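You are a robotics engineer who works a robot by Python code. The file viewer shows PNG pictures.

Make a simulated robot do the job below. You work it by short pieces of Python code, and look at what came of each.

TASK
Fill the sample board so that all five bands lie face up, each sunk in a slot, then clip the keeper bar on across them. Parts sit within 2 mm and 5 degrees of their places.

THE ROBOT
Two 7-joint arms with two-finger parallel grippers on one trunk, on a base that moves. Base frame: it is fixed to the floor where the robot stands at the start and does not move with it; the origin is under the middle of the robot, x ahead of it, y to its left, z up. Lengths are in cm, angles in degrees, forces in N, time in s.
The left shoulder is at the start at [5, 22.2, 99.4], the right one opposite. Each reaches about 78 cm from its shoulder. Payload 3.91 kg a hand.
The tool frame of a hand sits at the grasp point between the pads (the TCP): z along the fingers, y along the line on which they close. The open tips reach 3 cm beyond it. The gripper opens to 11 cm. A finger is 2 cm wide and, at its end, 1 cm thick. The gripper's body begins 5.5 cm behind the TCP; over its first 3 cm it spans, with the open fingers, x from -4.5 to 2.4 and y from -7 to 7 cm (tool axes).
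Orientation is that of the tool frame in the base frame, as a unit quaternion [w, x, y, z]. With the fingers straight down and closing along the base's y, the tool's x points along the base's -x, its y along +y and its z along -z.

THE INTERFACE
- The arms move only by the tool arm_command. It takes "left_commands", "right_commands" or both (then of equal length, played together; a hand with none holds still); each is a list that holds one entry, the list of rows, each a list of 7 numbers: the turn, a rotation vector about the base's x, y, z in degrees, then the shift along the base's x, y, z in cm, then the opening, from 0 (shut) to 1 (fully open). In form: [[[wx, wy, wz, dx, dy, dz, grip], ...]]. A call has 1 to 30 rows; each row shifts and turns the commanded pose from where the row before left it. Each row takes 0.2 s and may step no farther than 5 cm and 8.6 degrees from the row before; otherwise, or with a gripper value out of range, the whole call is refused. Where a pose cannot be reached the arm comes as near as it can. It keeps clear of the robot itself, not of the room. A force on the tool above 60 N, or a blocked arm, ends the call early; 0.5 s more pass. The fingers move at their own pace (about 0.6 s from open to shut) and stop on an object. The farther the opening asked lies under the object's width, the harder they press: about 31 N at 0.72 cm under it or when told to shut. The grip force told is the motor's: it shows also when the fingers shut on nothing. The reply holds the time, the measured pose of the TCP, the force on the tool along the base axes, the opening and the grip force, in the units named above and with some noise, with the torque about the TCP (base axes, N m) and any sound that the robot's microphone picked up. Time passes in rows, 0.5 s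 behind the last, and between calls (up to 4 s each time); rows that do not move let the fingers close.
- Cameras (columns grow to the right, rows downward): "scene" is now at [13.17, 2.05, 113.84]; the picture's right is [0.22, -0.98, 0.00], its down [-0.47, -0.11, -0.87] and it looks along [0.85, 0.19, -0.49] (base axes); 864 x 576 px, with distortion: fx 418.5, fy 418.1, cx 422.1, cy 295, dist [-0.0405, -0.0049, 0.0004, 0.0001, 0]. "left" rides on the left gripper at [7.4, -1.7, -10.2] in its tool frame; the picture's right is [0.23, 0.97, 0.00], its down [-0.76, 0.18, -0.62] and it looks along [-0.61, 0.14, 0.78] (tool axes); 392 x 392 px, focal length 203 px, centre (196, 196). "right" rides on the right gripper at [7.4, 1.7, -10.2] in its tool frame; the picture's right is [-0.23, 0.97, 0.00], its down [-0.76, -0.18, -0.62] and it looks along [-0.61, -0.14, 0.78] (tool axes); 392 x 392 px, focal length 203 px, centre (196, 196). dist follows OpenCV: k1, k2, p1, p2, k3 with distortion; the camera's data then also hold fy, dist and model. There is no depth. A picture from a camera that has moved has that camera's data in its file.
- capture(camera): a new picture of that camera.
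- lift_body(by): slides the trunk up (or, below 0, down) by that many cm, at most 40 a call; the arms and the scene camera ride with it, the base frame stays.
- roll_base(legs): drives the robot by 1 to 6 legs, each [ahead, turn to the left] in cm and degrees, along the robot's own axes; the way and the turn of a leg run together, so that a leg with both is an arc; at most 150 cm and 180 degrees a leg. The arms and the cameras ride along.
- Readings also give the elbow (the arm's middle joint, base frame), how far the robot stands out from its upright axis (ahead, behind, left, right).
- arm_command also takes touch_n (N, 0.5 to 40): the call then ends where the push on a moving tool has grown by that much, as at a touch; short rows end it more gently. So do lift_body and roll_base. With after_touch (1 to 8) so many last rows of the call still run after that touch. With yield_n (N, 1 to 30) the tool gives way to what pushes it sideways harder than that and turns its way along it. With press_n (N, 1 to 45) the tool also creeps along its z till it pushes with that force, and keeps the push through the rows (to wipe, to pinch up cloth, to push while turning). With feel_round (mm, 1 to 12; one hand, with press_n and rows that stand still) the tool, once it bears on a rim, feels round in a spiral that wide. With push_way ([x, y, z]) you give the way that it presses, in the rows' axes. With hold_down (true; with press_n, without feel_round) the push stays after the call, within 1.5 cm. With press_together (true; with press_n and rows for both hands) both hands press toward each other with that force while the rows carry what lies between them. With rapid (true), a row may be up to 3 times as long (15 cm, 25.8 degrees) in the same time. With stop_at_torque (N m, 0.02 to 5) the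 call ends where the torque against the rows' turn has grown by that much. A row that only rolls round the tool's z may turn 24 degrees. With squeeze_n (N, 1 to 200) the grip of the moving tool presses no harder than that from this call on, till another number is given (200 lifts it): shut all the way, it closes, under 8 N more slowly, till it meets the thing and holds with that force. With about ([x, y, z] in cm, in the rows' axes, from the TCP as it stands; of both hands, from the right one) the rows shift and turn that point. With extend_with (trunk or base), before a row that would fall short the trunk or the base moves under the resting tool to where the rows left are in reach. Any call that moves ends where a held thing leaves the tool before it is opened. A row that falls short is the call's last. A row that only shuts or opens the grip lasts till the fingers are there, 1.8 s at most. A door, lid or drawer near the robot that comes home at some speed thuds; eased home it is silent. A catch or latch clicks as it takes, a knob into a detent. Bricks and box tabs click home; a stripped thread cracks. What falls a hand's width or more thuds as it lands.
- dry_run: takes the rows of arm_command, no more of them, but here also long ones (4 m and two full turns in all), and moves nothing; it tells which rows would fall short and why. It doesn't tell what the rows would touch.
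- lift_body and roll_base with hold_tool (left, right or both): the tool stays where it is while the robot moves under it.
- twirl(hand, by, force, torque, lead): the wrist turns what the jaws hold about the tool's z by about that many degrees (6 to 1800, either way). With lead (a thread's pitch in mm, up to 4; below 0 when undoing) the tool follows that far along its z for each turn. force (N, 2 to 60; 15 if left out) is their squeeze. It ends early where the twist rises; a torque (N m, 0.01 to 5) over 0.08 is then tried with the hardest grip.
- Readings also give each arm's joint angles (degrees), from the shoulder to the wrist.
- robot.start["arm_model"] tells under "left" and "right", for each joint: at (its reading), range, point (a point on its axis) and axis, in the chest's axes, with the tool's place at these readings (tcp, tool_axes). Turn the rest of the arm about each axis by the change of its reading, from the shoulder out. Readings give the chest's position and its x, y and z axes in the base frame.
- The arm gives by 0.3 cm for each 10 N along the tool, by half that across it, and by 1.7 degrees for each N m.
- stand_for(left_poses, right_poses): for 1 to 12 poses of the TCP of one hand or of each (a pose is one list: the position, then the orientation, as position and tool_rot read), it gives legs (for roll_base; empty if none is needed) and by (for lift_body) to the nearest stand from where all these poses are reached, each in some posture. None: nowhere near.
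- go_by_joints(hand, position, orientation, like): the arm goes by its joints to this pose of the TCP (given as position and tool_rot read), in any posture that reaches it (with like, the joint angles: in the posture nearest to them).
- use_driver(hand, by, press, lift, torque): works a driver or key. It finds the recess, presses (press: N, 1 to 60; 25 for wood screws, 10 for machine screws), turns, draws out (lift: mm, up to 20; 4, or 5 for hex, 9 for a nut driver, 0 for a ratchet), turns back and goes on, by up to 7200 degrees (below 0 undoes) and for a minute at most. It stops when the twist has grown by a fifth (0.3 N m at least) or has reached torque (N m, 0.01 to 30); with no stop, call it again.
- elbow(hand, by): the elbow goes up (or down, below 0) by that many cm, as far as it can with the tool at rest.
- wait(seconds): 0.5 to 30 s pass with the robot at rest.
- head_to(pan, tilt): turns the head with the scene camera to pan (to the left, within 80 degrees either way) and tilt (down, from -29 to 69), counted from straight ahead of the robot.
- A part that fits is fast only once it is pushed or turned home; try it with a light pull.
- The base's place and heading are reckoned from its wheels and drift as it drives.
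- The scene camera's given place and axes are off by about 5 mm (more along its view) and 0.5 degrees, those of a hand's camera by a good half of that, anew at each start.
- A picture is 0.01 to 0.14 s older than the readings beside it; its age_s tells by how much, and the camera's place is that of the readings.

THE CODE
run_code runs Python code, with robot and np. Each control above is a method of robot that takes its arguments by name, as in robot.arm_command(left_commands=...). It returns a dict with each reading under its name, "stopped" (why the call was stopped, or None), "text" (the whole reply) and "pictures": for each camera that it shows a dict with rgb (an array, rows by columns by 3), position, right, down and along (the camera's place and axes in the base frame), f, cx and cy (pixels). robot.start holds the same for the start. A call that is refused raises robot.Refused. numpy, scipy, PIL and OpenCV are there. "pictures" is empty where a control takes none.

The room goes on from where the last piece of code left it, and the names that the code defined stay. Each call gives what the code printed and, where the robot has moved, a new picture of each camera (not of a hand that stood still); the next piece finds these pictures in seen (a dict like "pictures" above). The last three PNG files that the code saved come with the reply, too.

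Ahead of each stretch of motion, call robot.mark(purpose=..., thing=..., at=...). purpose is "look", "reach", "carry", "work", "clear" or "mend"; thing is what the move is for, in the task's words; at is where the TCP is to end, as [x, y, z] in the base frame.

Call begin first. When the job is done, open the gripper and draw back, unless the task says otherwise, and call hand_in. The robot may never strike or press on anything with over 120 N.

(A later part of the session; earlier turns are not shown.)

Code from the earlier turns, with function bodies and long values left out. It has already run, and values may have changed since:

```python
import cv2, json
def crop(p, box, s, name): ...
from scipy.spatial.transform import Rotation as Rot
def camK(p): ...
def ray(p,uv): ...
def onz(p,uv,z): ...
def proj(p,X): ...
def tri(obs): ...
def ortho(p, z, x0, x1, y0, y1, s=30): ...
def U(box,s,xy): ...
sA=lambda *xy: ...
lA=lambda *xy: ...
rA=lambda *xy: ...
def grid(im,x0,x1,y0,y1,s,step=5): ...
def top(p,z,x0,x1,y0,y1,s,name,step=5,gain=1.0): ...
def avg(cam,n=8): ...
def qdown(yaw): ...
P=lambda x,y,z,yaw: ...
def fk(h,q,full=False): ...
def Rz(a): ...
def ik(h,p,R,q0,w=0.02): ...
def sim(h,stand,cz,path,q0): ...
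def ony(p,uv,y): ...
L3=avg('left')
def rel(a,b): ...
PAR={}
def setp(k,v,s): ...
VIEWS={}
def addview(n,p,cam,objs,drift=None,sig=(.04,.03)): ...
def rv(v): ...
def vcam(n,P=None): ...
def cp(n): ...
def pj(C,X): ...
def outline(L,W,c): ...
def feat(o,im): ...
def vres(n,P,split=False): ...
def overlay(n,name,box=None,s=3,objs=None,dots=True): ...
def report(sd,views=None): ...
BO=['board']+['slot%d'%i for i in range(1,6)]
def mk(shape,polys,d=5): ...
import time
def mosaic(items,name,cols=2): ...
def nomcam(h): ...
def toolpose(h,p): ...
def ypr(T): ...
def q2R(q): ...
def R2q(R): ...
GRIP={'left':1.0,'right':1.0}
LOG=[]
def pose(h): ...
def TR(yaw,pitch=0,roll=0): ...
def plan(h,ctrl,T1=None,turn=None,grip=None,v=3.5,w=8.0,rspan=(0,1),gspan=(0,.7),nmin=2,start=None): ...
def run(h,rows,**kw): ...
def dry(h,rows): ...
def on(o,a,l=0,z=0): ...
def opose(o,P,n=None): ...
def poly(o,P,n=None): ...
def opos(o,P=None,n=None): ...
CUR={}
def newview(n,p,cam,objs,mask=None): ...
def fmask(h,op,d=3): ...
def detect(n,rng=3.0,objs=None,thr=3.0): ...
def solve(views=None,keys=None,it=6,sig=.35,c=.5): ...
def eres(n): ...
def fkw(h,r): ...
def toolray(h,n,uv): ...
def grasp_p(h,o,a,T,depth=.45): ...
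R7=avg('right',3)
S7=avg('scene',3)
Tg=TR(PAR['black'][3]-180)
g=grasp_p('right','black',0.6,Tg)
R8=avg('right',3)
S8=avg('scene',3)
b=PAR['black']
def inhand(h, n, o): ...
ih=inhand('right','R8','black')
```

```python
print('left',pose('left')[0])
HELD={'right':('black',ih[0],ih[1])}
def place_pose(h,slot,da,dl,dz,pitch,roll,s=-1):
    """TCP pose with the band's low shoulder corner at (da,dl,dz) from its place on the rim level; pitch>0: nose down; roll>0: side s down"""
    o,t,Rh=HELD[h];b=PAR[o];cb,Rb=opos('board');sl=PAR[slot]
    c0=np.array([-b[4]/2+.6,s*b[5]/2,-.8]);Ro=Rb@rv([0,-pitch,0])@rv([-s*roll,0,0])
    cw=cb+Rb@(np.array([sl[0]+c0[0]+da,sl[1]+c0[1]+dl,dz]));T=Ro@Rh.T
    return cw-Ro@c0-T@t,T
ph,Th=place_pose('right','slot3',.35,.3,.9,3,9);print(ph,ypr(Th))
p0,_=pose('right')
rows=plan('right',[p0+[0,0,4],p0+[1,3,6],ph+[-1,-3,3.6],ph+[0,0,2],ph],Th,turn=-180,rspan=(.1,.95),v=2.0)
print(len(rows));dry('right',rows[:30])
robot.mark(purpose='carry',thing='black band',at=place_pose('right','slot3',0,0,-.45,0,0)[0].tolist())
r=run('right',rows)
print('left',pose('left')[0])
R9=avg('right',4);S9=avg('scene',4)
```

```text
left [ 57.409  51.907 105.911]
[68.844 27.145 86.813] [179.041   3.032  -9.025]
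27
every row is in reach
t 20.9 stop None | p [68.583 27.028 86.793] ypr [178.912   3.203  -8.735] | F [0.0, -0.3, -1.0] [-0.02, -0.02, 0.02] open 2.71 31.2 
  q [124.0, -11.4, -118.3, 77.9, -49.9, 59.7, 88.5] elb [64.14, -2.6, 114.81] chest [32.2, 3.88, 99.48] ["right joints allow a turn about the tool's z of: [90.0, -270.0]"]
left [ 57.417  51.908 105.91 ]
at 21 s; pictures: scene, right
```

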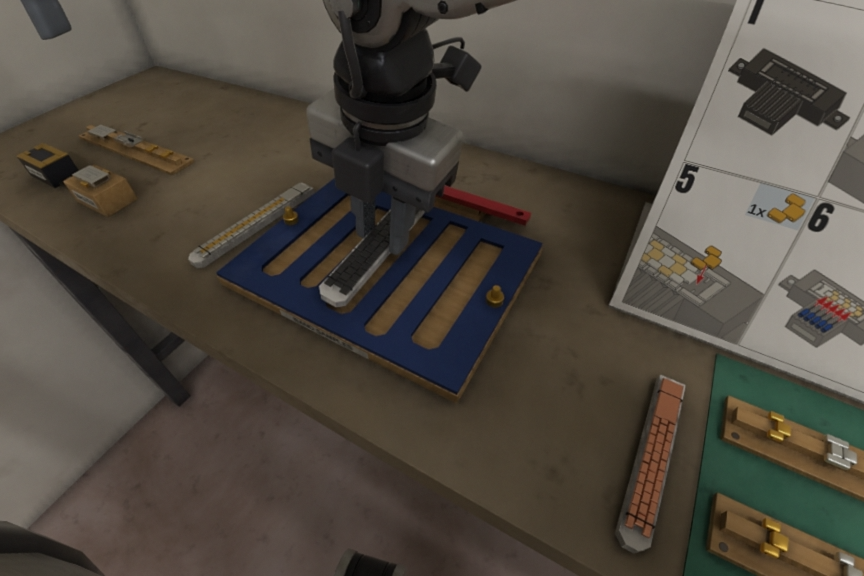

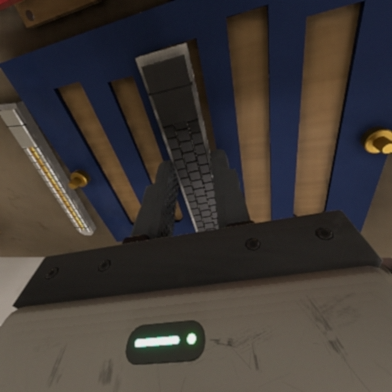

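```python
def gmask(n,h,op,pT=None,d=4):
    C=vcam(n);p,T=pT or pose(h);ps=[]
    bx=[(-2.8,2.6,-6.3,6.3,-13,-5.4),(-4.7,0,-2.3,2.3,-10,-4.5),(-4,4,-4,4,-24,-12),(5,10.5,-4,4,-14.5,-8.5)]
    for s in(-1,1):
        bx+=[(-1.0,1.15,s*op/2,s*(op/2+1.1),0,3),(-1.1,1.2,s*op/2,s*(op/2+1.8),-5.5,.6)]
    for b in bx:
        X=np.array([[x,y,z] for x in b[:2] for y in b[2:4] for z in b[4:]])@T.T+p
        ps.append(cv2.convexHull(np.clip(pj(C,X),-3000,3000).astype(np.int32))[:,0])
    return mk((576,864),ps,d)
def setpose(key,o,c,R,sig):
    e=Rot.from_matrix(R).as_euler('ZYX',degrees=True);setp(key,[c[0],c[1],c[2]-PAR[o][2],*e],sig);CUR[o]=key
def relslot(o,slot,n=None):
    c,R=opos(o,PAR,n);cb,Rb=opos('board',PAR,n);b=PAR[o];sl=PAR[slot];f=lambda v:Rb.T@(c+R@np.array(v)-cb)-[sl[0]+v[0],sl[1]+v[1],0]
    print(o,'vs',slot,'nose',f([-b[4]/2,0,-.8]),'shoulder-',f([-b[4]/2+.6,-b[5]/2,-.8]),'tail',f([b[4]/2,0,-.8]),'ypr',Rot.from_matrix(Rb.T@R).as_euler('ZYX',degrees=True))
NV=[10];FILLED={};STATIC=['copper','two','keeper','mat']
def look_held(h,slot,op,Ph=None,Ps=None,moved=False,show=True):
    NV[0]+=1;k=NV[0];o,t,Rh=HELD[h];Ph=Ph or avg(h,3);Ps=Ps or avg('scene',3);p,T=toolpose(h,Ph)
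    setpose('mvH%d'%k,o,p+T@t,T@Rh,[.3,.3,.3,1,1,.5])
    if moved: setp('mvB%d'%k,PAR[CUR['board']],[1,1,.001,2,.001,.001]);CUR['board']='mvB%d'%k
    objs=[x for x in BO if x not in FILLED]+[o]+[x for x in STATIC if x!=o]
    nh,ns='H%d'%k,'S%d'%k
    newview(nh,Ph,h,objs,fmask(h,op));newview(ns,Ps,'scene',objs);VIEWS[ns]['mask']=gmask(ns,h,op)
    for n in(nh,ns): VIEWS[n]['occ']=[o]+list(FILLED.values())
    for rng,c in((3,2),(2,1),(1.5,.5)):
        for n in(nh,ns): detect(n,rng,thr=2)
        sd=solve(it=2,c=c)
    relslot(o,slot);ih=inhand(h,nh,o);print('in hand',ih[0],'was',t,'rot',Rot.from_matrix(ih[1]@Rh.T).as_rotvec(degrees=True),'board',PAR[CUR['board']],PAR['board'][2],'v',PAR['v_'+nh])
    HELD[h]=(o,ih[0],ih[1])
    if show:
        overlay(nh,'a.png',(0,0,392,260),3.5);u=pj(vcam(ns),opos(o)[0][None])[0].astype(int)
        overlay(ns,'b.png',(max(0,u[0]-130),max(0,u[1]-100),u[0]+130,u[1]+110),5)
    return ih[2],ih[3]
cur=look_held('right','slot3',2.71,R9,S9)
for k in('cam_right','cam_scene','board','black','two'): print(k,PAR[k])
eres('H11');eres('S11')
```

```text
black vs slot3 nose [0.181 0.336 0.818] shoulder- [0.183 0.348 0.647] tail [0.137 0.195 1.993] ypr [-0.507 -4.221  8.915]
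in hand [-0.379  0.     2.693] was [-0.422  0.043  2.69 ] rot [0.127 1.094 0.275] board [68.279 27.329  0.    -1.268 -0.     0.   ] 81.84867687937975 v [ 0.004  0.022  0.047  0.    -0.044  0.059]
cam_right [ 0.346  0.273 -0.243  0.227 -0.325 -0.459 -0.016  0.397]
cam_scene [ 0.288  0.786 -0.342  0.141  0.221  0.002 -0.06   0.26 ]
board [64.2   26.57  81.849 -1.548 19.838 26.814  0.469]
black [ 61.62    8.9    80.878 179.199  15.96    2.791   0.798   0.586]
two [67.685 44.792 80.847 -7.439 16.912  2.212  0.798  0.587]
H11 {'board': [nan, -0.05, nan, nan, nan, -0.07], 'slot1': [nan, -0.04, nan, nan, nan, -0.19], 'slot2': [1.1, -0.02, nan, nan, 1.69, -0.23], 'slot3': [nan, nan, nan, nan, nan, 0.1], 'slot4': [0.41, -0.03, nan, nan, nan, 0.14], 'slot5': [0.12, -0.01, nan, nan, nan, -0.15], 'black': [0.02, -0.04, nan, nan, nan, -0.06], 'two': [-0.44, 0.38, 0.52, 0.94, 1.2, 0.08]}
S11 {'board': [0.04, 0.01, nan, 0.04, nan, 0.03], 'slot1': [nan, 0.04, 0.12, 0.05, -0.19, -0.03], 'slot2': [nan, -0.05, 0.0, -0.1, -0.23, 0.34], 'slot3': [nan, nan, 0.55, 0.05, -0.13, 0.05], 'slot4': [-0.03, -0.05, 0.21, -0.1, -0.08, 0.04], 'slot5': [-0.04, 0.04, -0.1, -0.01, -0.03, -0.04], 'black': [nan, -0.23, nan, -0.02, -0.41, -0.33], 'copper': [-0.01, 0.35, -0.08, -0.09, -0.37, -0.0], 'two': [0.1, -0.11, -0.04, 0.14, -0.17, -0.01], 'keeper': [nan, -0.03, nan, 0.05, nan, 0.08], 'mat': [0.01, -0.03, nan, nan, nan, nan]}
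at 21 s; pictures: a.png, b.png
```

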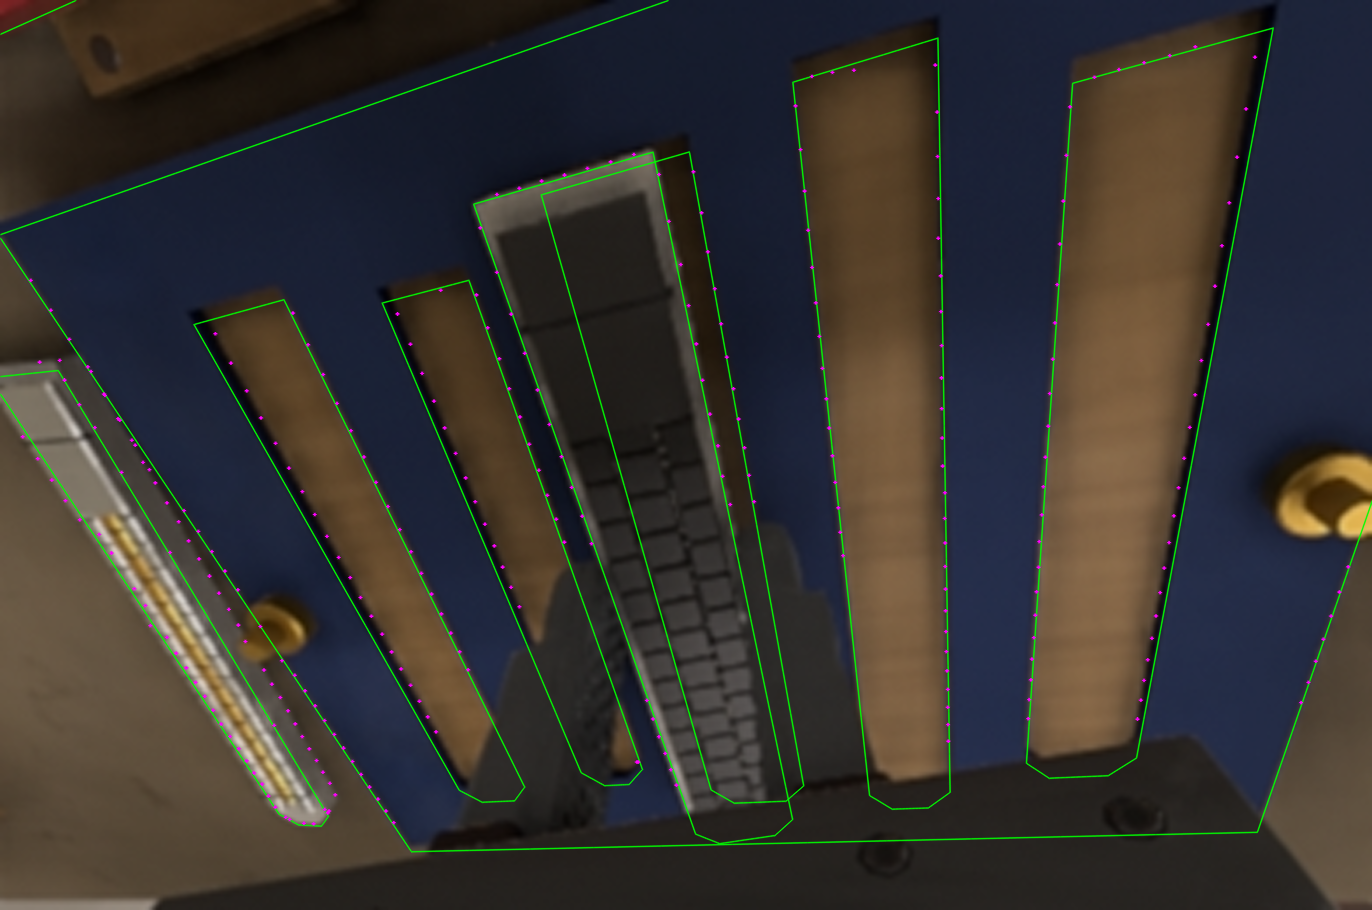

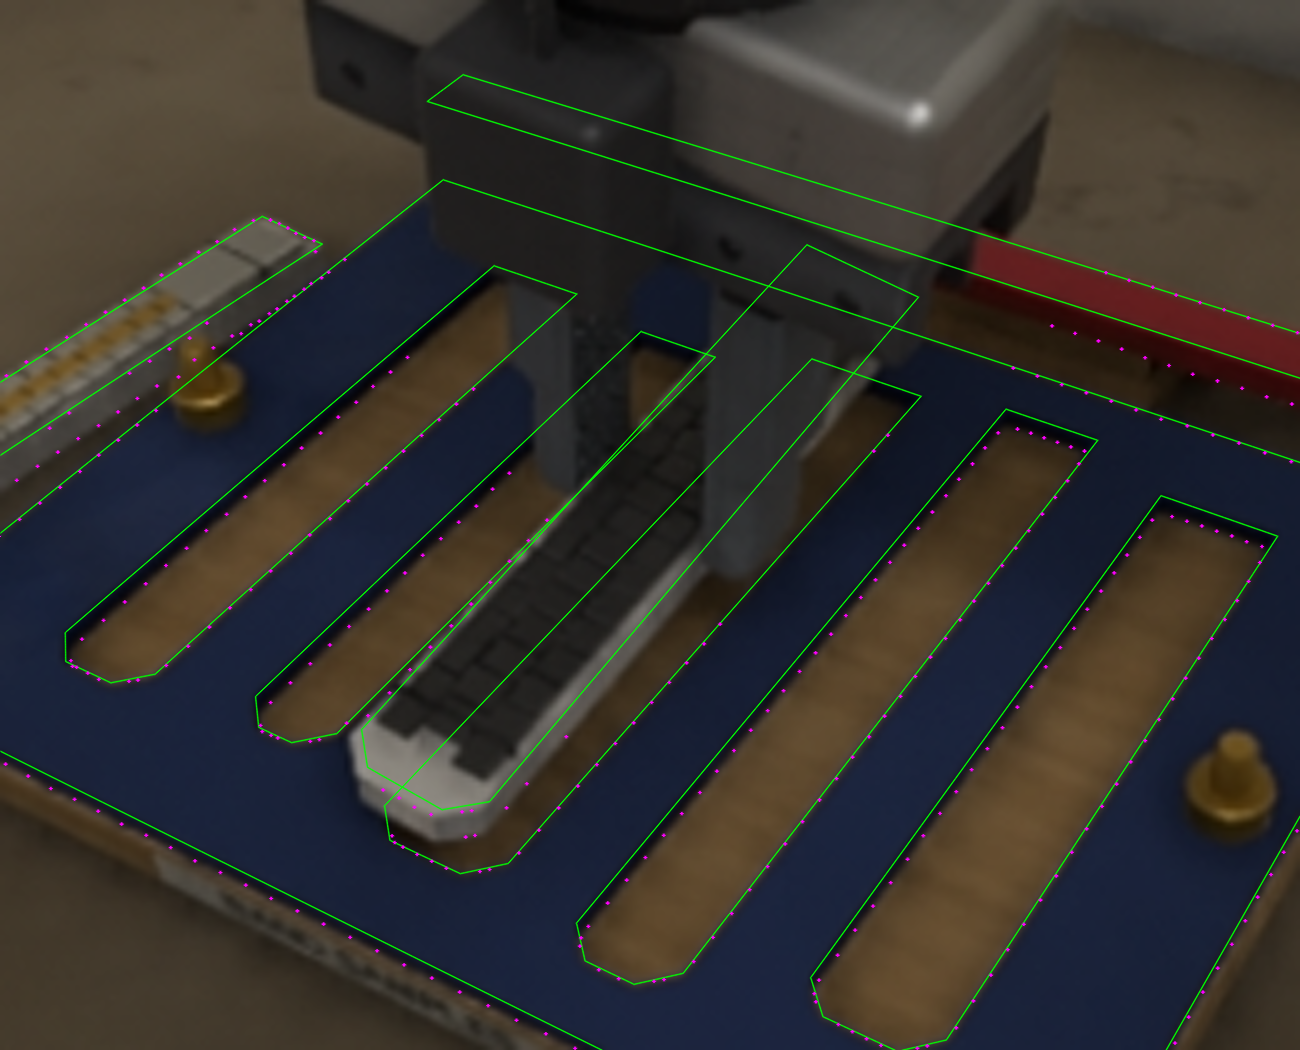

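```python
def feat(o,im):
    R,G,B=im[...,0],im[...,1],im[...,2]
    if o=='board' or o.startswith('slot'):
        f=(R-B*.6);lo=cv2.GaussianBlur(cv2.dilate(R,np.ones((5,5),np.uint8)),(0,0),3)
        if CHROMA[0]: f=120*(R-B)/(R+B+8)
        return -f if o=='board' else f
    if o.startswith('keeper'): return R-1.5*G
    if o=='mat': return G*.7-R
CHROMA=[False]
NOM={h:nomcam(h) for h in('left','right')}
def vtool(h,n,P=None):
    P=P or PAR;K,d,R,c=vcam(n,P);N,t=NOM[h];e=P['cam_'+h];T=R.T@(rv(e[:3])@N);return c-T@(t+N.T@e[3:6]),T
def opos(o,P=None,n=None):
    P=P or PAR;ob='board' if o.startswith('slot') else o;b=P[ob]
    k=VIEWS[n].get('mv',{}).get(ob) if n else CUR.get(ob)
    if not k: return b[:3],rv([0,0,b[3]])
    if isinstance(k,tuple):
        h,nh,key,nref=k;p,T=vtool(h,nh,P);m=P[key]
        p0,T0=vtool(h,nref,P);c0,R0=opos(ob,P,nref)     # place in the hand when gripped, plus a slip
        S=rv(m[3:]);pv=np.array([0,0,2.8])
        return p+T@(S@(T0.T@(c0-p0)-pv)+pv+m[:3]),T@S@T0.T@R0
    m=P[k];return m[:3]+[0,0,b[2]],rv([0,0,m[3]])@rv([0,m[4],0])@rv([m[5],0,0])
def newview(n,p,cam,objs,mask=None):
    addview(n,p,cam,objs,sig=(.04,.03) if cam=='scene' else (.15,.12));V=VIEWS[n];V['mv']=dict(CUR);V['mask']=mask;dep=[]
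    for o,k in CUR.items():
        if o!='board' and o not in objs: continue
        if isinstance(k,tuple): dep+=['cam_'+k[0],'v_'+k[1],k[2],'v_'+k[3],VIEWS[k[3]]['mv'][o]]
        else: dep.append(k)
    V['dep']=dep
for n in('R3','R6','R7','R8','L3'): setp('v_'+n,[0]*6,[.15]*3+[.12]*3)
GREF={'right':'R8'}
def fitnew(ns,keys,big=True):
    for rng,c,ch in((8,6,1),(4,3,1),(2,1,0)):
        CHROMA[0]=ch
        for n in ns: detect(n,rng if VIEWS[n]['cam']!='scene' else min(rng,3),thr=2)
        solve(ns,keys+['v_'+n for n in ns],it=3,c=c)
    for n in ns: detect(n,1.5,thr=2)
    return solve(it=3) if big else solve(ns,keys+['v_'+n for n in ns],it=3)
def look_held(h,slot,op,Ph=None,Ps=None,moved=False,show=True,big=True):
    NV[0]+=1;k=NV[0];o,t,Rh=HELD[h];Ph=Ph or avg(h,3);Ps=Ps or avg('scene',3);nh,ns='H%d'%k,'S%d'%k
    key='sl%d'%k;prev=CUR.get(o);setp(key,PAR[prev[2]] if isinstance(prev,tuple) else [0]*6,[.1,.05,.05,.3,1,.3]);CUR[o]=(h,nh,key,GREF[h]);keys=[key]
    if moved: setp('mvB%d'%k,PAR[CUR['board']],[1,1,.001,2,.001,.001]);CUR['board']='mvB%d'%k;keys.append(CUR['board'])
    objs=[x for x in BO if x not in FILLED]+[o]+[x for x in STATIC if x!=o]
    newview(nh,Ph,h,objs,fmask(h,op));newview(ns,Ps,'scene',objs);VIEWS[ns]['mask']=gmask(ns,h,op)
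    for n in(nh,ns): VIEWS[n]['occ']=[o]+list(FILLED.values())
    fitnew([nh,ns],keys,big)
    if slot: relslot(o,slot)
    ih=inhand(h,nh,o);print('slip',PAR[key],'in hand',ih[0],'board',PAR[CUR['board']][[0,1,3]],PAR['board'][2].round(3),'v',PAR['v_'+nh])
    HELD[h]=(o,ih[0],ih[1])
    if show:
        overlay(nh,'a.png',(0,0,392,260),3.5);u=pj(vcam(ns),opos(o)[0][None])[0].astype(int)
        overlay(ns,'b.png',(max(0,u[0]-130),max(0,u[1]-100),u[0]+130,u[1]+110),5)
    return ih[2],ih[3]
for n in('H11','S11'): del VIEWS[n];del PAR['v_'+n]
del PAR['mvH11'];CUR['black']='mvK1'
t0=time.time();cur=look_held('right','slot3',2.71,R9,S9);print(time.time()-t0)
for k in('cam_right','cam_scene','board','black','two','v_R3','v_R6','v_R7','v_R8'): print(k,PAR[k])
eres('H12');eres('S12')
```

```text
black vs slot3 nose [-0.091  0.319  0.921] shoulder- [-0.088  0.332  0.746] tail [-0.123  0.213  1.926] ypr [-0.38  -3.601  8.78 ]
slip [ 0.023 -0.009 -0.038  0.008  0.464  0.152] in hand [-0.516 -0.007  2.734] board [68.347 27.398 -1.243] 81.781 v [-0.05   0.053  0.006 -0.038  0.019  0.109]
10.866739511489868
cam_right [ 0.309  0.269 -0.215  0.252 -0.247 -0.323 -0.277  0.402]
cam_scene [ 0.289  0.801 -0.32   0.136  0.206  0.016 -0.059  0.258]
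board [64.254 26.634 81.781 -1.519 19.882 26.871  0.471]
black [ 61.677   8.923  80.811 179.228  15.993   2.798   0.797   0.588]
two [67.706 44.887 80.793 -7.403 16.921  2.215  0.804  0.591]
v_R3 [ 0.042 -0.123 -0.018  0.05   0.042 -0.026]
v_R6 [-0.017 -0.049 -0.101  0.027 -0.079  0.009]
v_R7 [-0.07  -0.031 -0.034  0.029 -0.01  -0.147]
v_R8 [-0.085  0.041 -0.012 -0.023 -0.054 -0.047]
H12 {'board': [0.03, -0.08, nan, nan, nan, 0.04], 'slot1': [0.02, -0.06, nan, nan, nan, -0.14], 'slot2': [0.03, -0.06, nan, nan, nan, -0.27], 'slot3': [-0.01, nan, nan, nan, nan, 0.1], 'slot4': [0.07, 0.07, nan, nan, nan, 0.13], 'slot5': [-0.1, -0.05, nan, nan, nan, -0.13], 'black': [0.01, -0.0, nan, nan, nan, -0.11], 'two': [0.06, 0.41, 0.07, 0.12, 0.23, 0.04], 'keeper': [nan, -0.13, nan, nan, nan, nan]}
S12 {'board': [0.04, 0.02, nan, 0.04, nan, 0.03], 'slot1': [nan, 0.04, 0.1, -0.04, -0.18, -0.03], 'slot2': [nan, -0.05, 0.01, -0.14, -0.23, nan], 'slot3': [nan, nan, 0.67, 0.07, -0.13, 0.02], 'slot4': [-0.01, -0.05, 0.2, -0.14, -0.09, -0.03], 'slot5': [0.03, -0.03, -0.09, -0.04, -0.05, -0.04], 'black': [nan, -0.06, -0.12, nan, -0.0, nan], 'copper': [-0.02, 0.35, -0.08, -0.08, -0.34, 0.01], 'two': [0.04, -0.12, 0.01, 0.16, -0.14, -0.0], 'keeper': [nan, -0.03, nan, 0.05, nan, -0.01], 'mat': [0.0, -0.03, nan, nan, nan, nan]}
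at 21 s; pictures: a.png, b.png
```

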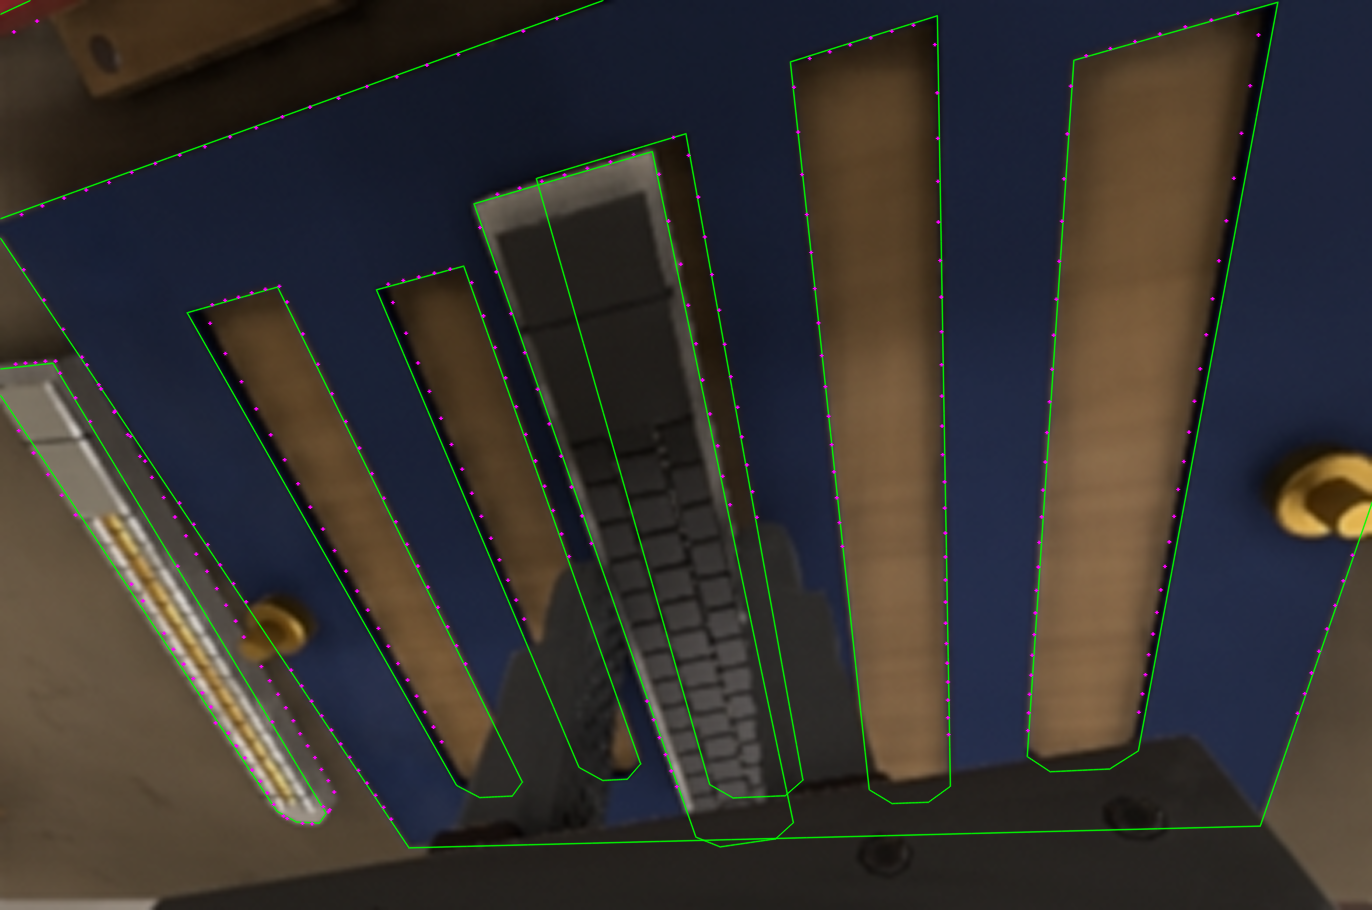

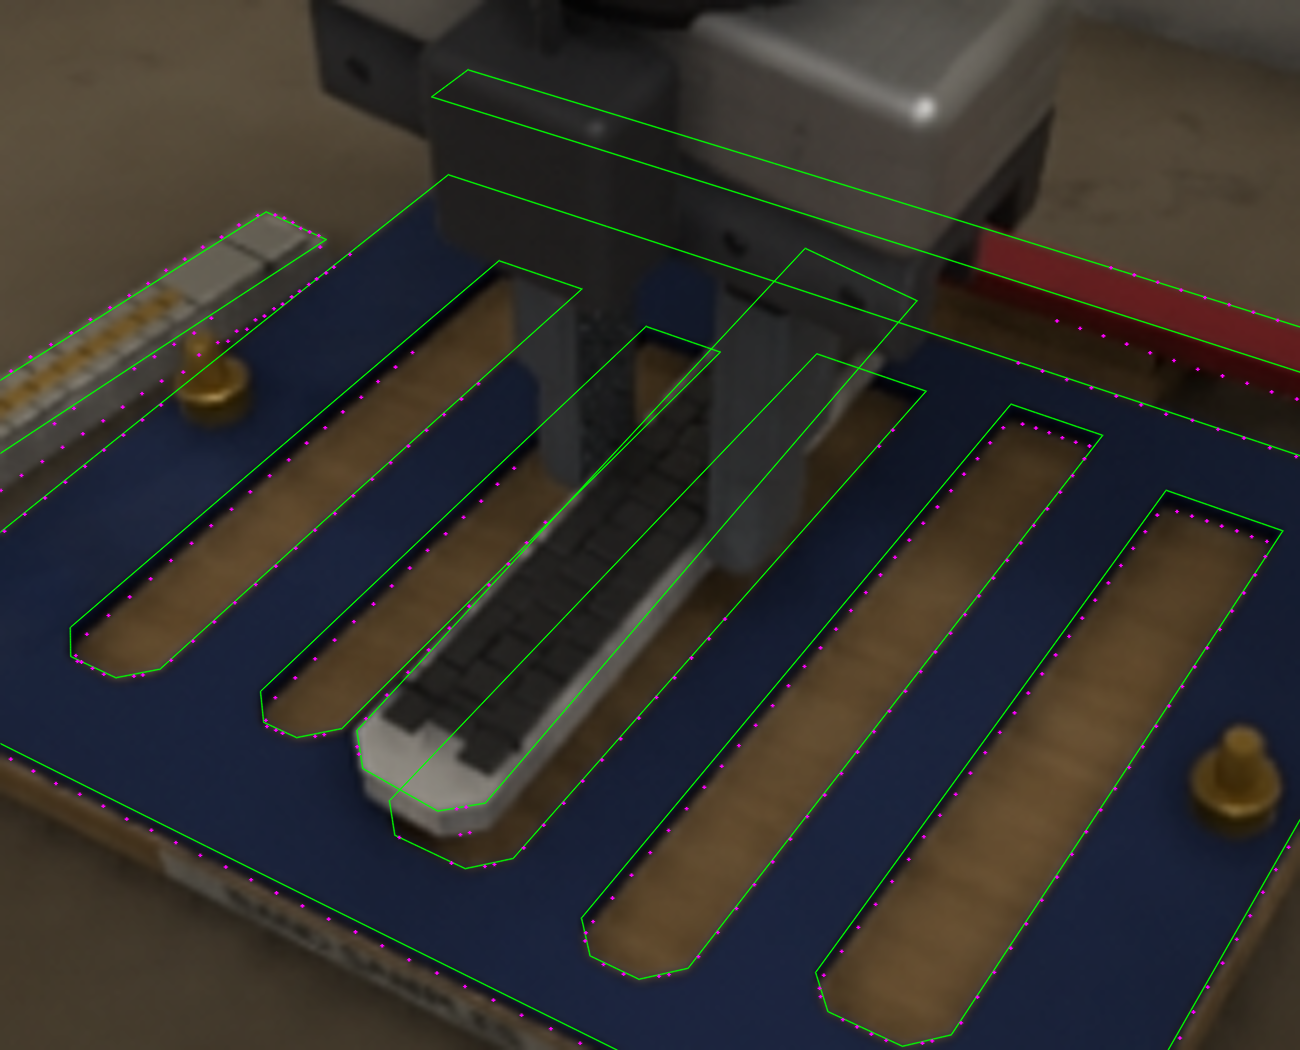

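```python
pt,Tt=place_pose('right','slot3',.45,.25,-.25,3,9)
rows=plan('right',[pt+[0,0,.6],pt],Tt,v=.45,start=cur)
print(np.sum(rows,0),len(rows));pb=pose('right')
r=run('right',rows,touch_n=2.5)
print('moved',pose('right')[0]-pb[0],Rot.from_matrix(pose('right')[1]@pb[1].T).as_rotvec(degrees=True))
cur=look_held('right','slot3',2.71)
```

```text
[ 0.235  0.595  0.393  0.575 -0.057 -1.073  0.   ] 5
t 22.4 stop None | p [69.213 26.962 85.722] ypr [179.044   2.571  -9.13 ] | F [0.1, 0.6, -1.1] [-0.04, 0.02, 0.01] open 2.71 31.0 
  q [122.3, -11.0, -119.0, 77.4, -50.2, 59.0, 87.5] elb [64.9, -2.87, 114.12] chest [32.19, 3.88, 99.48] ["right joints allow a turn about the tool's z of: [90.0, -270.0]"]
moved [ 0.63  -0.066 -1.071] [0.407 0.626 0.152]
black vs slot3 nose [0.44  0.204 0.1  ] shoulder- [ 0.442  0.217 -0.088] tail [0.418 0.108 0.932] ypr [-0.342 -2.98   9.018]
slip [ 0.022 -0.005 -0.074  0.005  0.54   0.204] in hand [-0.544 -0.016  2.714] board [68.364 27.407 -1.25 ] 81.761 v [-0.03  -0.07  -0.13  -0.02   0.082  0.002]
at 22 s; pictures: scene, right, a.png, b.png
```

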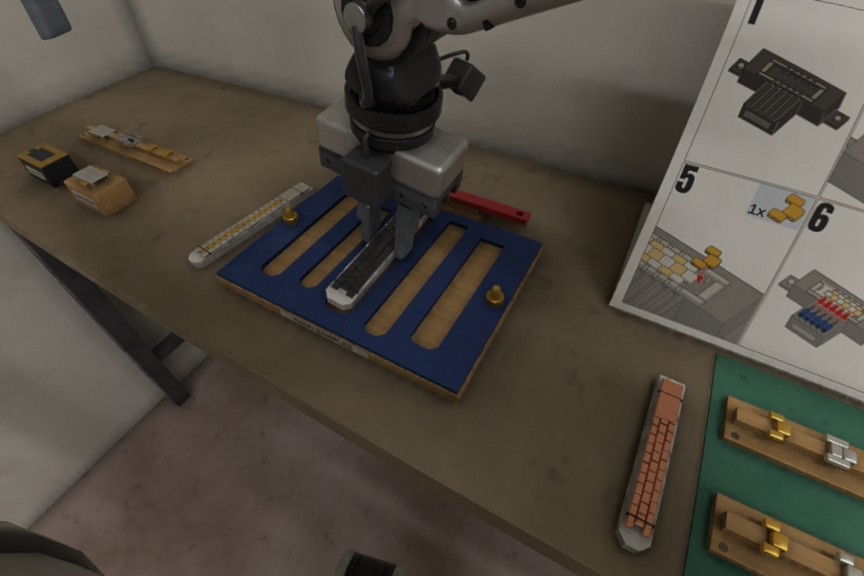

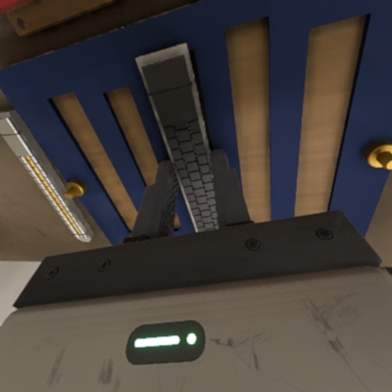

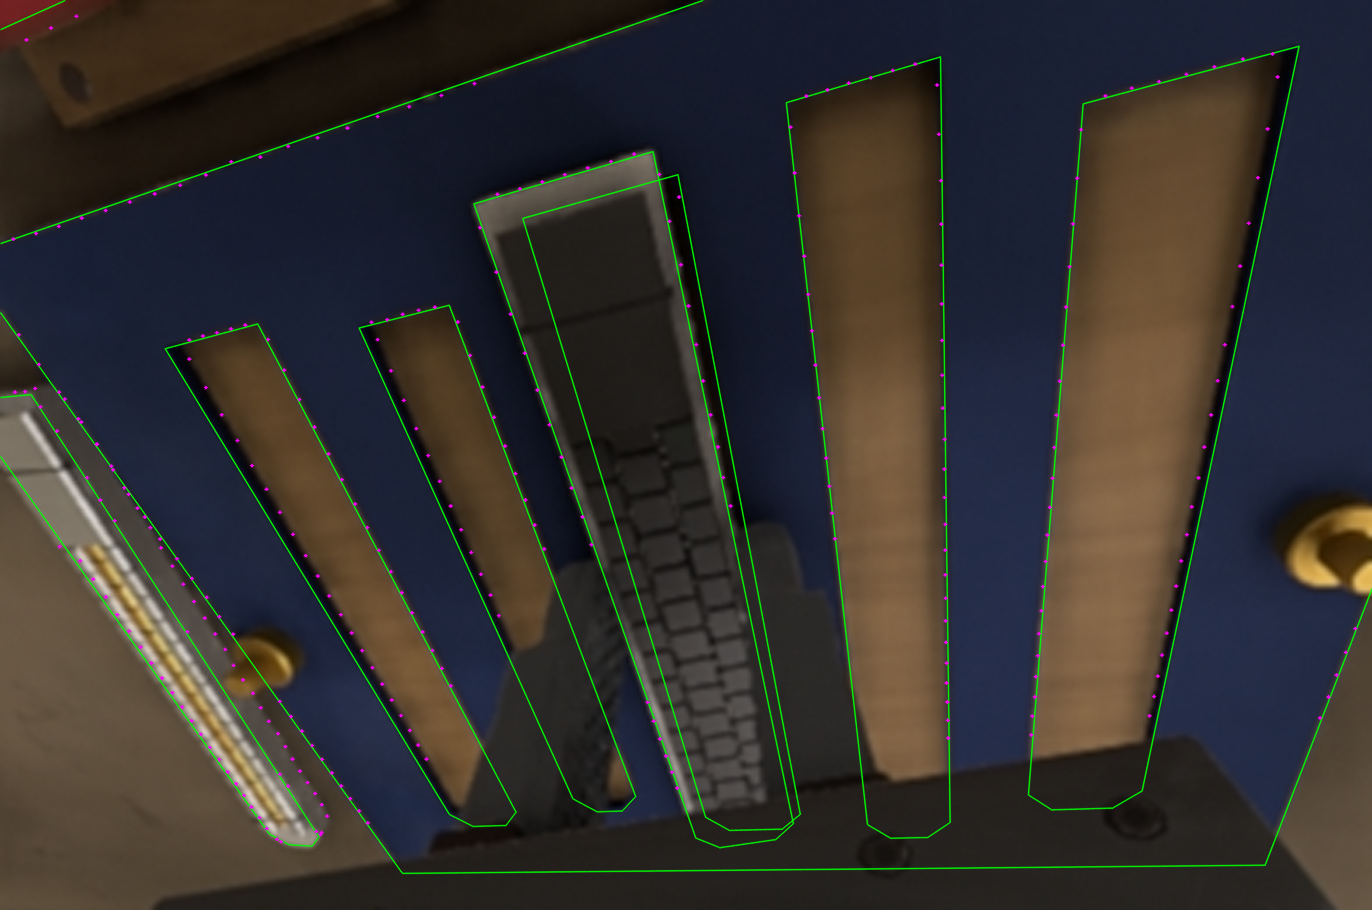

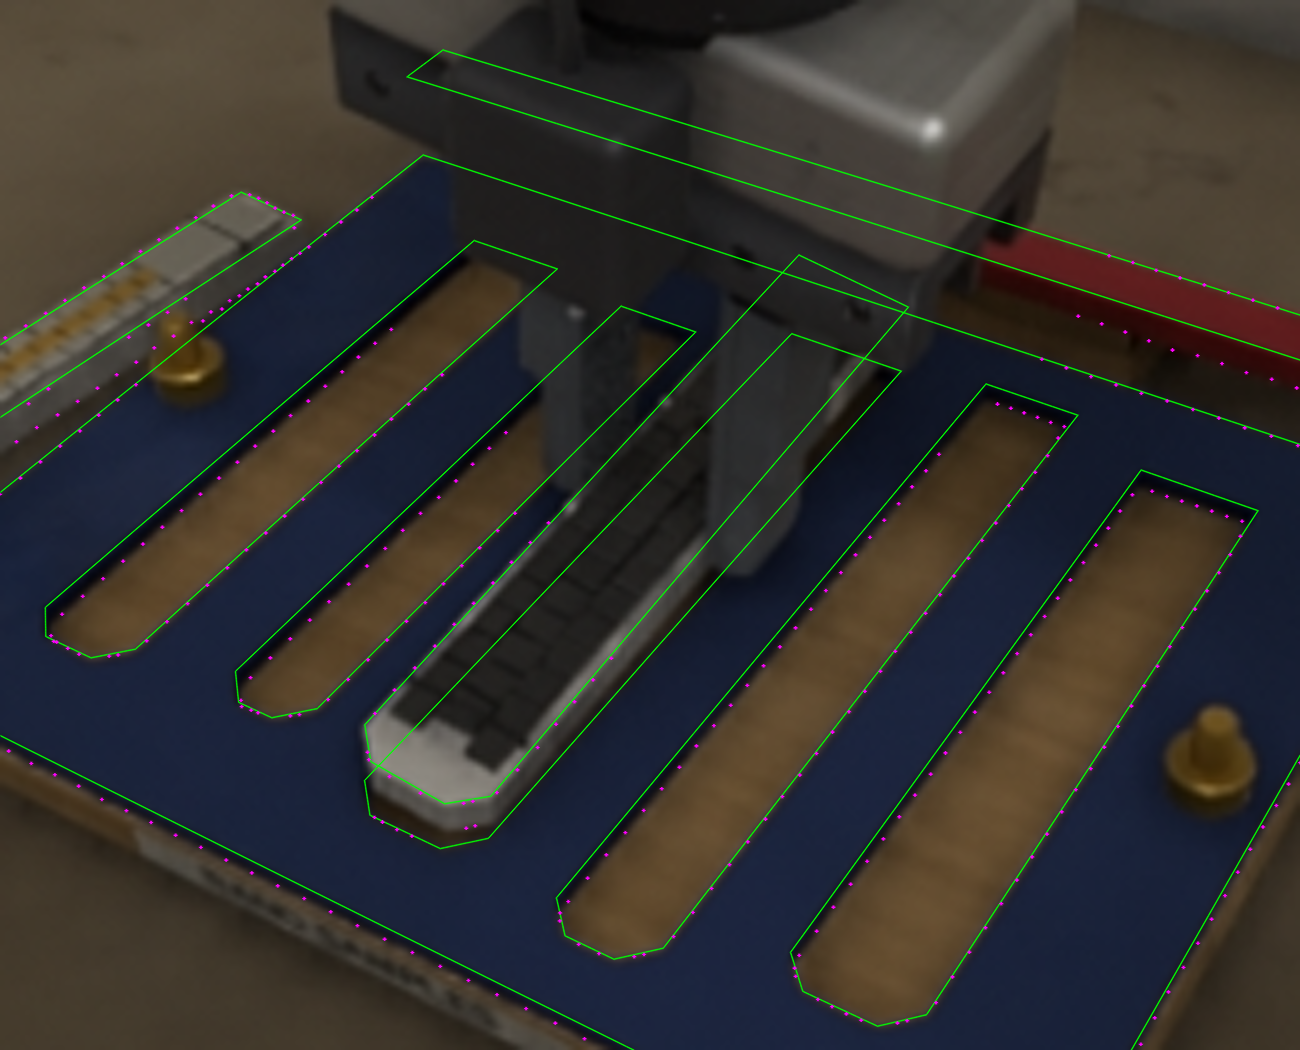

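```python
def corner(h,cur,s=-1,a=.6):
    o,t,Rh=HELD[h];b=PAR[o];return cur[1]@(t+Rh@np.array([-b[4]/2+a,s*b[5]/2,-.8]))
def srow(h,rot,sh):
    Rb=opos('board')[1];return [*map(float,Rb@np.array(rot,float)),*map(float,Rb@np.array(sh,float)),GRIP[h]]
robot.mark(purpose='carry',thing='black band',at=place_pose('right','slot3',0,0,-.45,0,0)[0].tolist())
rows=[srow('right',[0,0,.1],[0,-.05,-.05])]*3+[srow('right',[0,0,0],[0,-.04,0])]*8
pb=pose('right')
r=run('right',rows,touch_n=1.5,about=corner('right',cur).tolist())
print('moved',pose('right')[0]-pb[0],Rot.from_matrix(pose('right')[1]@pb[1].T).as_rotvec(degrees=True))
cur=look_held('right','slot3',2.71,moved=True,big=False,show=False)
```

```text
t 24.6 stop stopped in row 8 (right hand): the force on the tool changed by as much as was asked; the commanded pose now lies on the row's line, as far along as the tool got | p [69.247 26.847 85.621] ypr [179.384   2.481  -9.105] | F [-0.2, 1.1, -0.9] [0.03, 0.02, -0.06] open 2.71 31.1 
  q [122.1, -10.8, -119.2, 77.7, -50.5, 58.6, 87.2] elb [64.64, -3.43, 113.93] chest [32.2, 3.88, 99.48] ["right joints allow a turn about the tool's z of: [90.0, -270.0]", "stopped in row 8 (right hand): the force on the tool changed by as much as was asked; the commanded pose now lies on the row's line, as far along as the tool got"]
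moved [ 0.034 -0.115 -0.101] [-0.024  0.09   0.338]
black vs slot3 nose [ 0.486  0.043 -0.169] shoulder- [ 0.495  0.06  -0.357] tail [0.462 0.029 0.693] ypr [-0.05  -3.088  9.053]
slip [ 0.022 -0.004 -0.081  0.016  0.678  0.221] in hand [-0.544 -0.015  2.709] board [68.364 27.405 -1.24 ] 81.761 v [-0.08  -0.031 -0.083  0.017 -0.013  0.118]
at 25 s; pictures: scene
```

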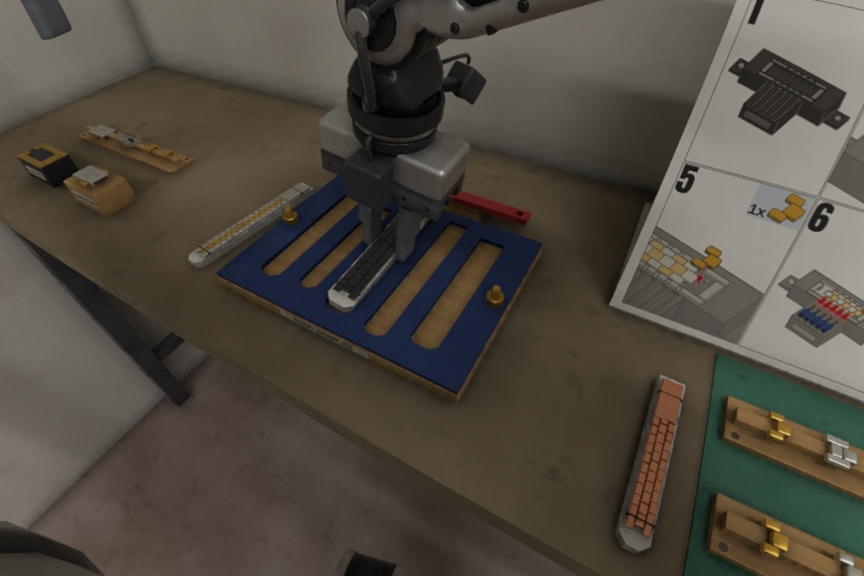

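```python
Rb=opos('board')[1]
rows=[srow('right',[-9.05/7,0,0],[-.03,0,0.005])]*7
pb=pose('right')
r=run('right',rows,press_n=1.5,push_way=(Rb@[0,-1,0]).tolist(),about=corner('right',cur).tolist())
print('moved',pose('right')[0]-pb[0],Rot.from_matrix(pose('right')[1]@pb[1].T).as_rotvec(degrees=True))
cur=look_held('right','slot3',2.71,moved=True,big=False)
```

```text
t 26.5 stop None | p [68.881 27.4   85.417] ypr [179.561   2.638  -0.546] | F [0.8, 3.3, -0.5] [0.11, 0.0, -0.25] open 2.71 30.9 
  q [120.7, -17.3, -119.7, 68.2, -48.2, 69.4, 85.0] elb [63.53, -0.16, 112.66] chest [32.2, 3.9, 99.49] ["right joints allow a turn about the tool's z of: [50.0, -260.0]"]
moved [-0.366  0.553 -0.204] [-8.552 -0.078 -0.206]
black vs slot3 nose [ 0.196 -0.005 -0.341] shoulder- [ 0.2   -0.003 -0.32 ] tail [0.169 0.045 0.581] ypr [ 0.176 -3.303  0.555]
slip [ 0.021  0.004 -0.109  0.045  0.667  0.292] in hand [-0.545 -0.008  2.68 ] board [68.374 27.39  -1.232] 81.761 v [-0.051 -0.029 -0.043  0.029 -0.044  0.002]
at 27 s; pictures: scene, right, a.png, b.png
```

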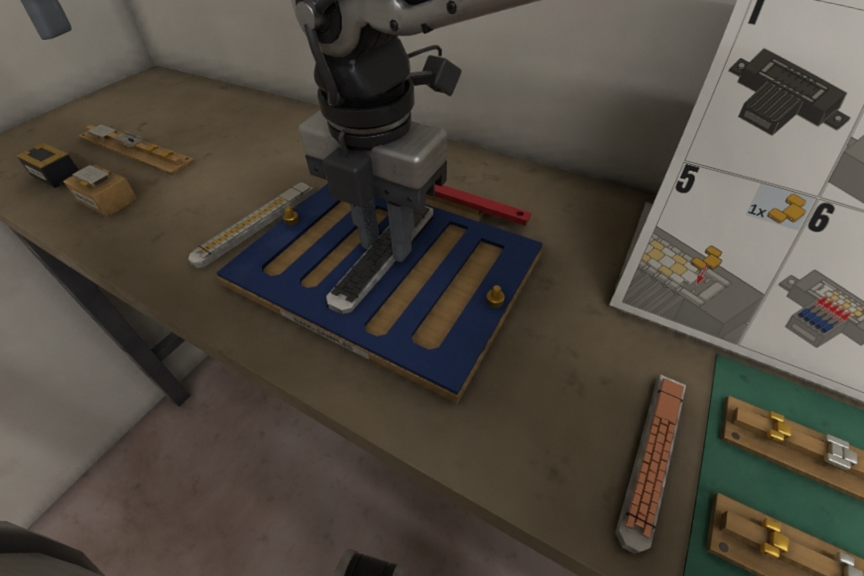

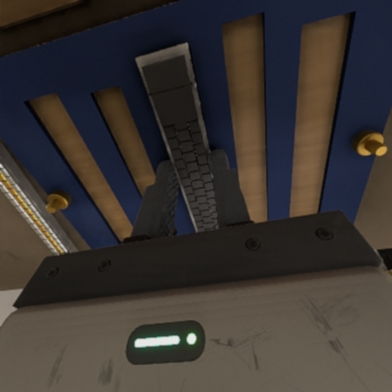

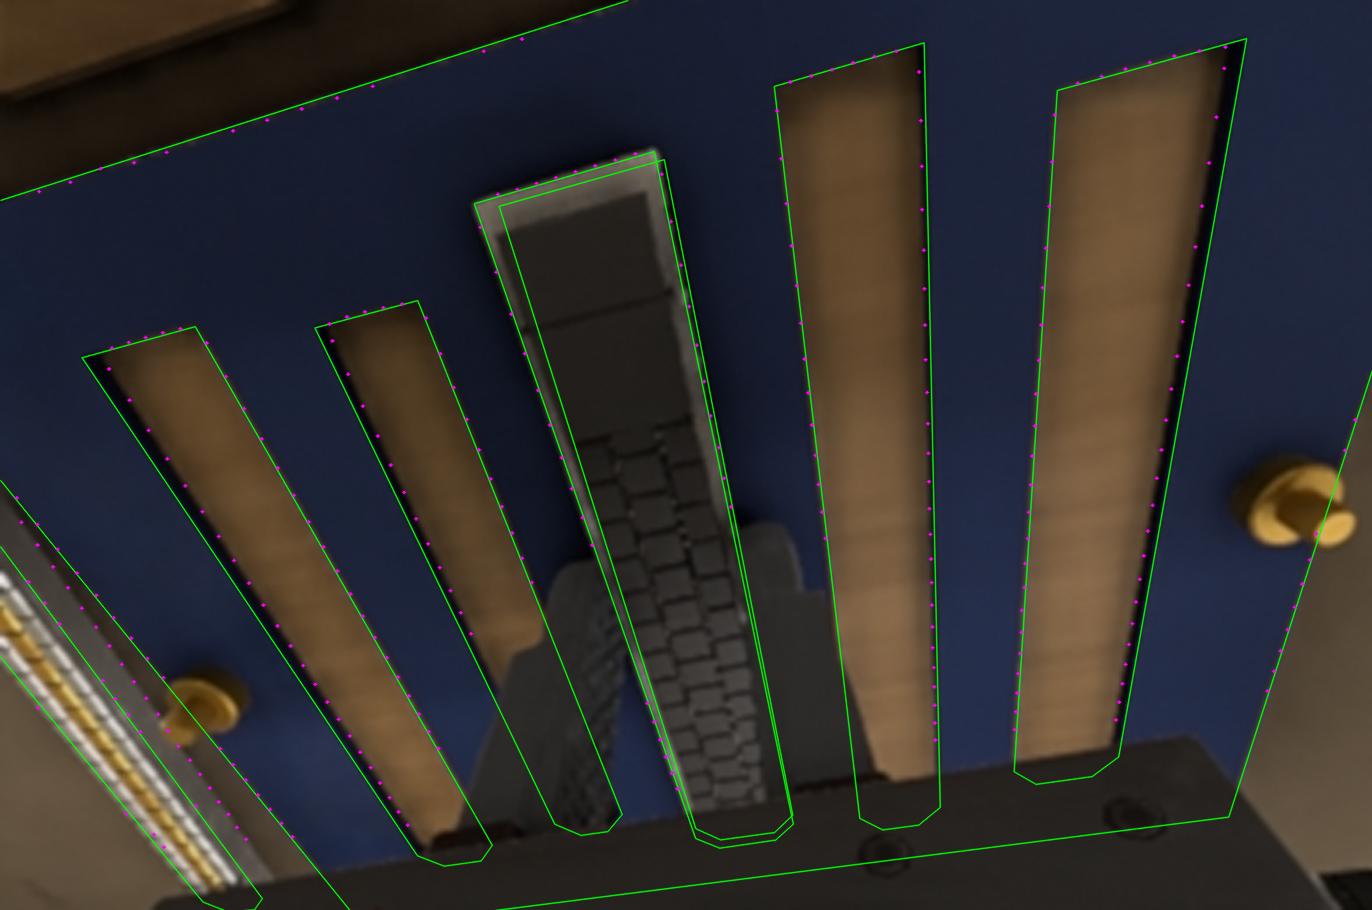

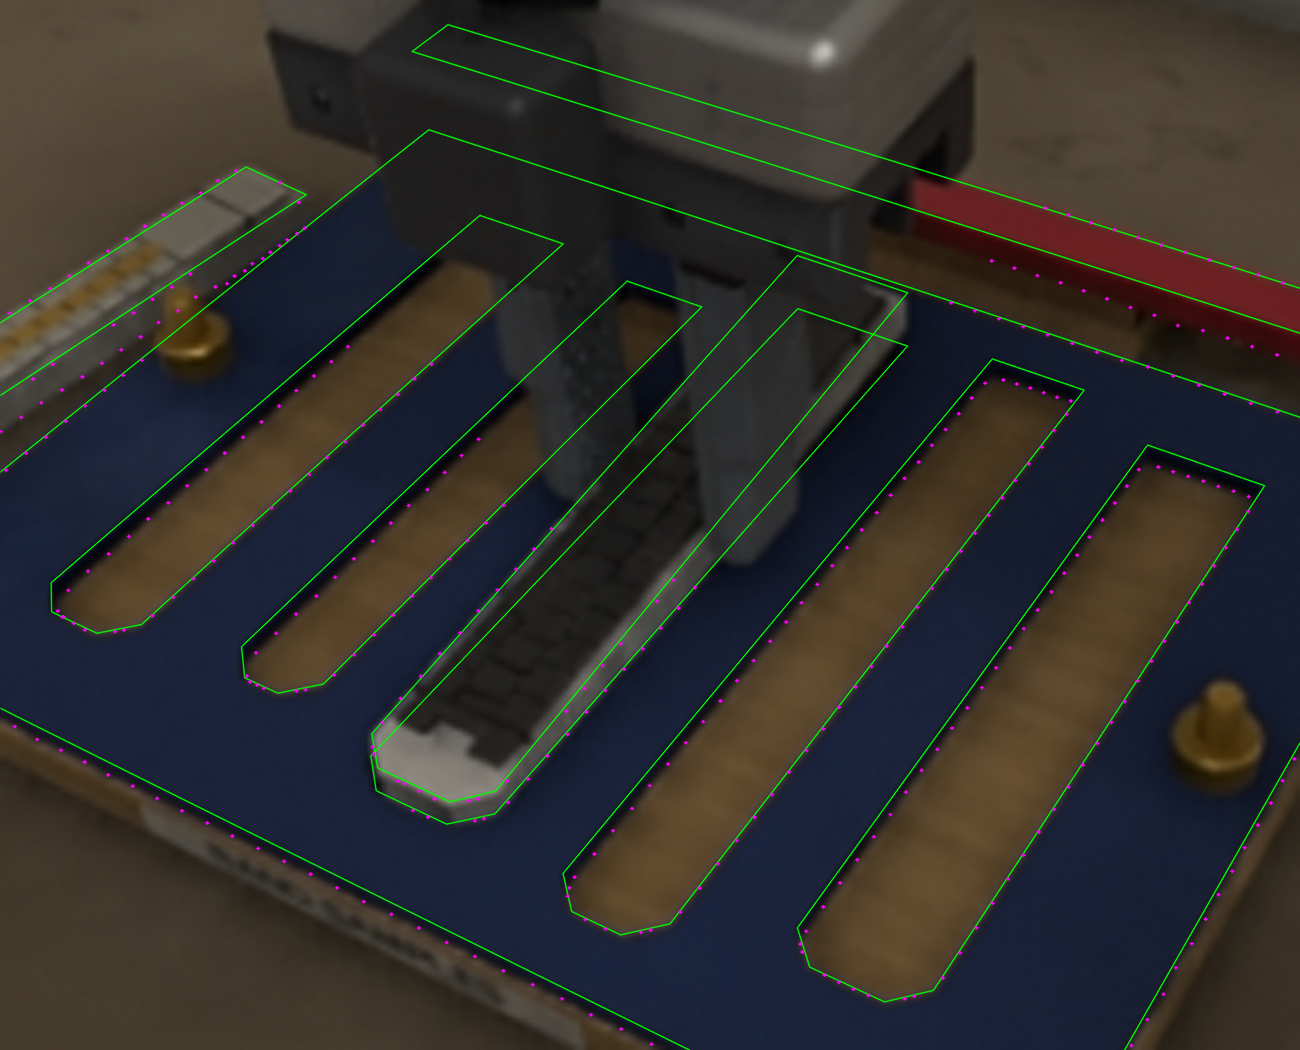

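```python
rows=[srow('right',[-.25,0,0],[-.05,.02,0])]*2+[srow('right',[0,0,0],[-.045,0,0])]*7
r=run('right',rows,touch_n=2.5,about=corner('right',cur,0,0).tolist())
cur=look_held('right','slot3',2.71,moved=True,big=False,show=False)
```

```text
t 28.3 stop stopped in row 6 (right hand): the force on the tool changed by as much as was asked; the commanded pose now lies on the row's line, as far along as the tool got | p [68.72  27.308 85.364] ypr [179.661   2.435   0.019] | F [-0.5, 0.8, -0.4] [0.02, -0.01, 0.01] open 2.71 30.7 
  q [118.6, -16.8, -117.0, 67.6, -51.7, 71.8, 86.3] elb [64.1, -0.29, 111.96] chest [32.2, 3.88, 99.47] ["right joints allow a turn about the tool's z of: [60.0, -260.0]", "stopped in row 6 (right hand): the force on the tool changed by as much as was asked; the commanded pose now lies on the row's line, as far along as the tool got"]
black vs slot3 nose [ 0.023 -0.01  -0.382] shoulder- [ 0.028 -0.007 -0.35 ] tail [-0.002  0.059  0.512] ypr [ 0.246 -3.201  0.055]
slip [ 0.017  0.011 -0.116  0.093  0.777  0.279] in hand [-0.549 -0.     2.674] board [68.374 27.39  -1.226] 81.761 v [-0.033  0.009 -0.068 -0.101 -0.032  0.027]
at 28 s; pictures: scene
```

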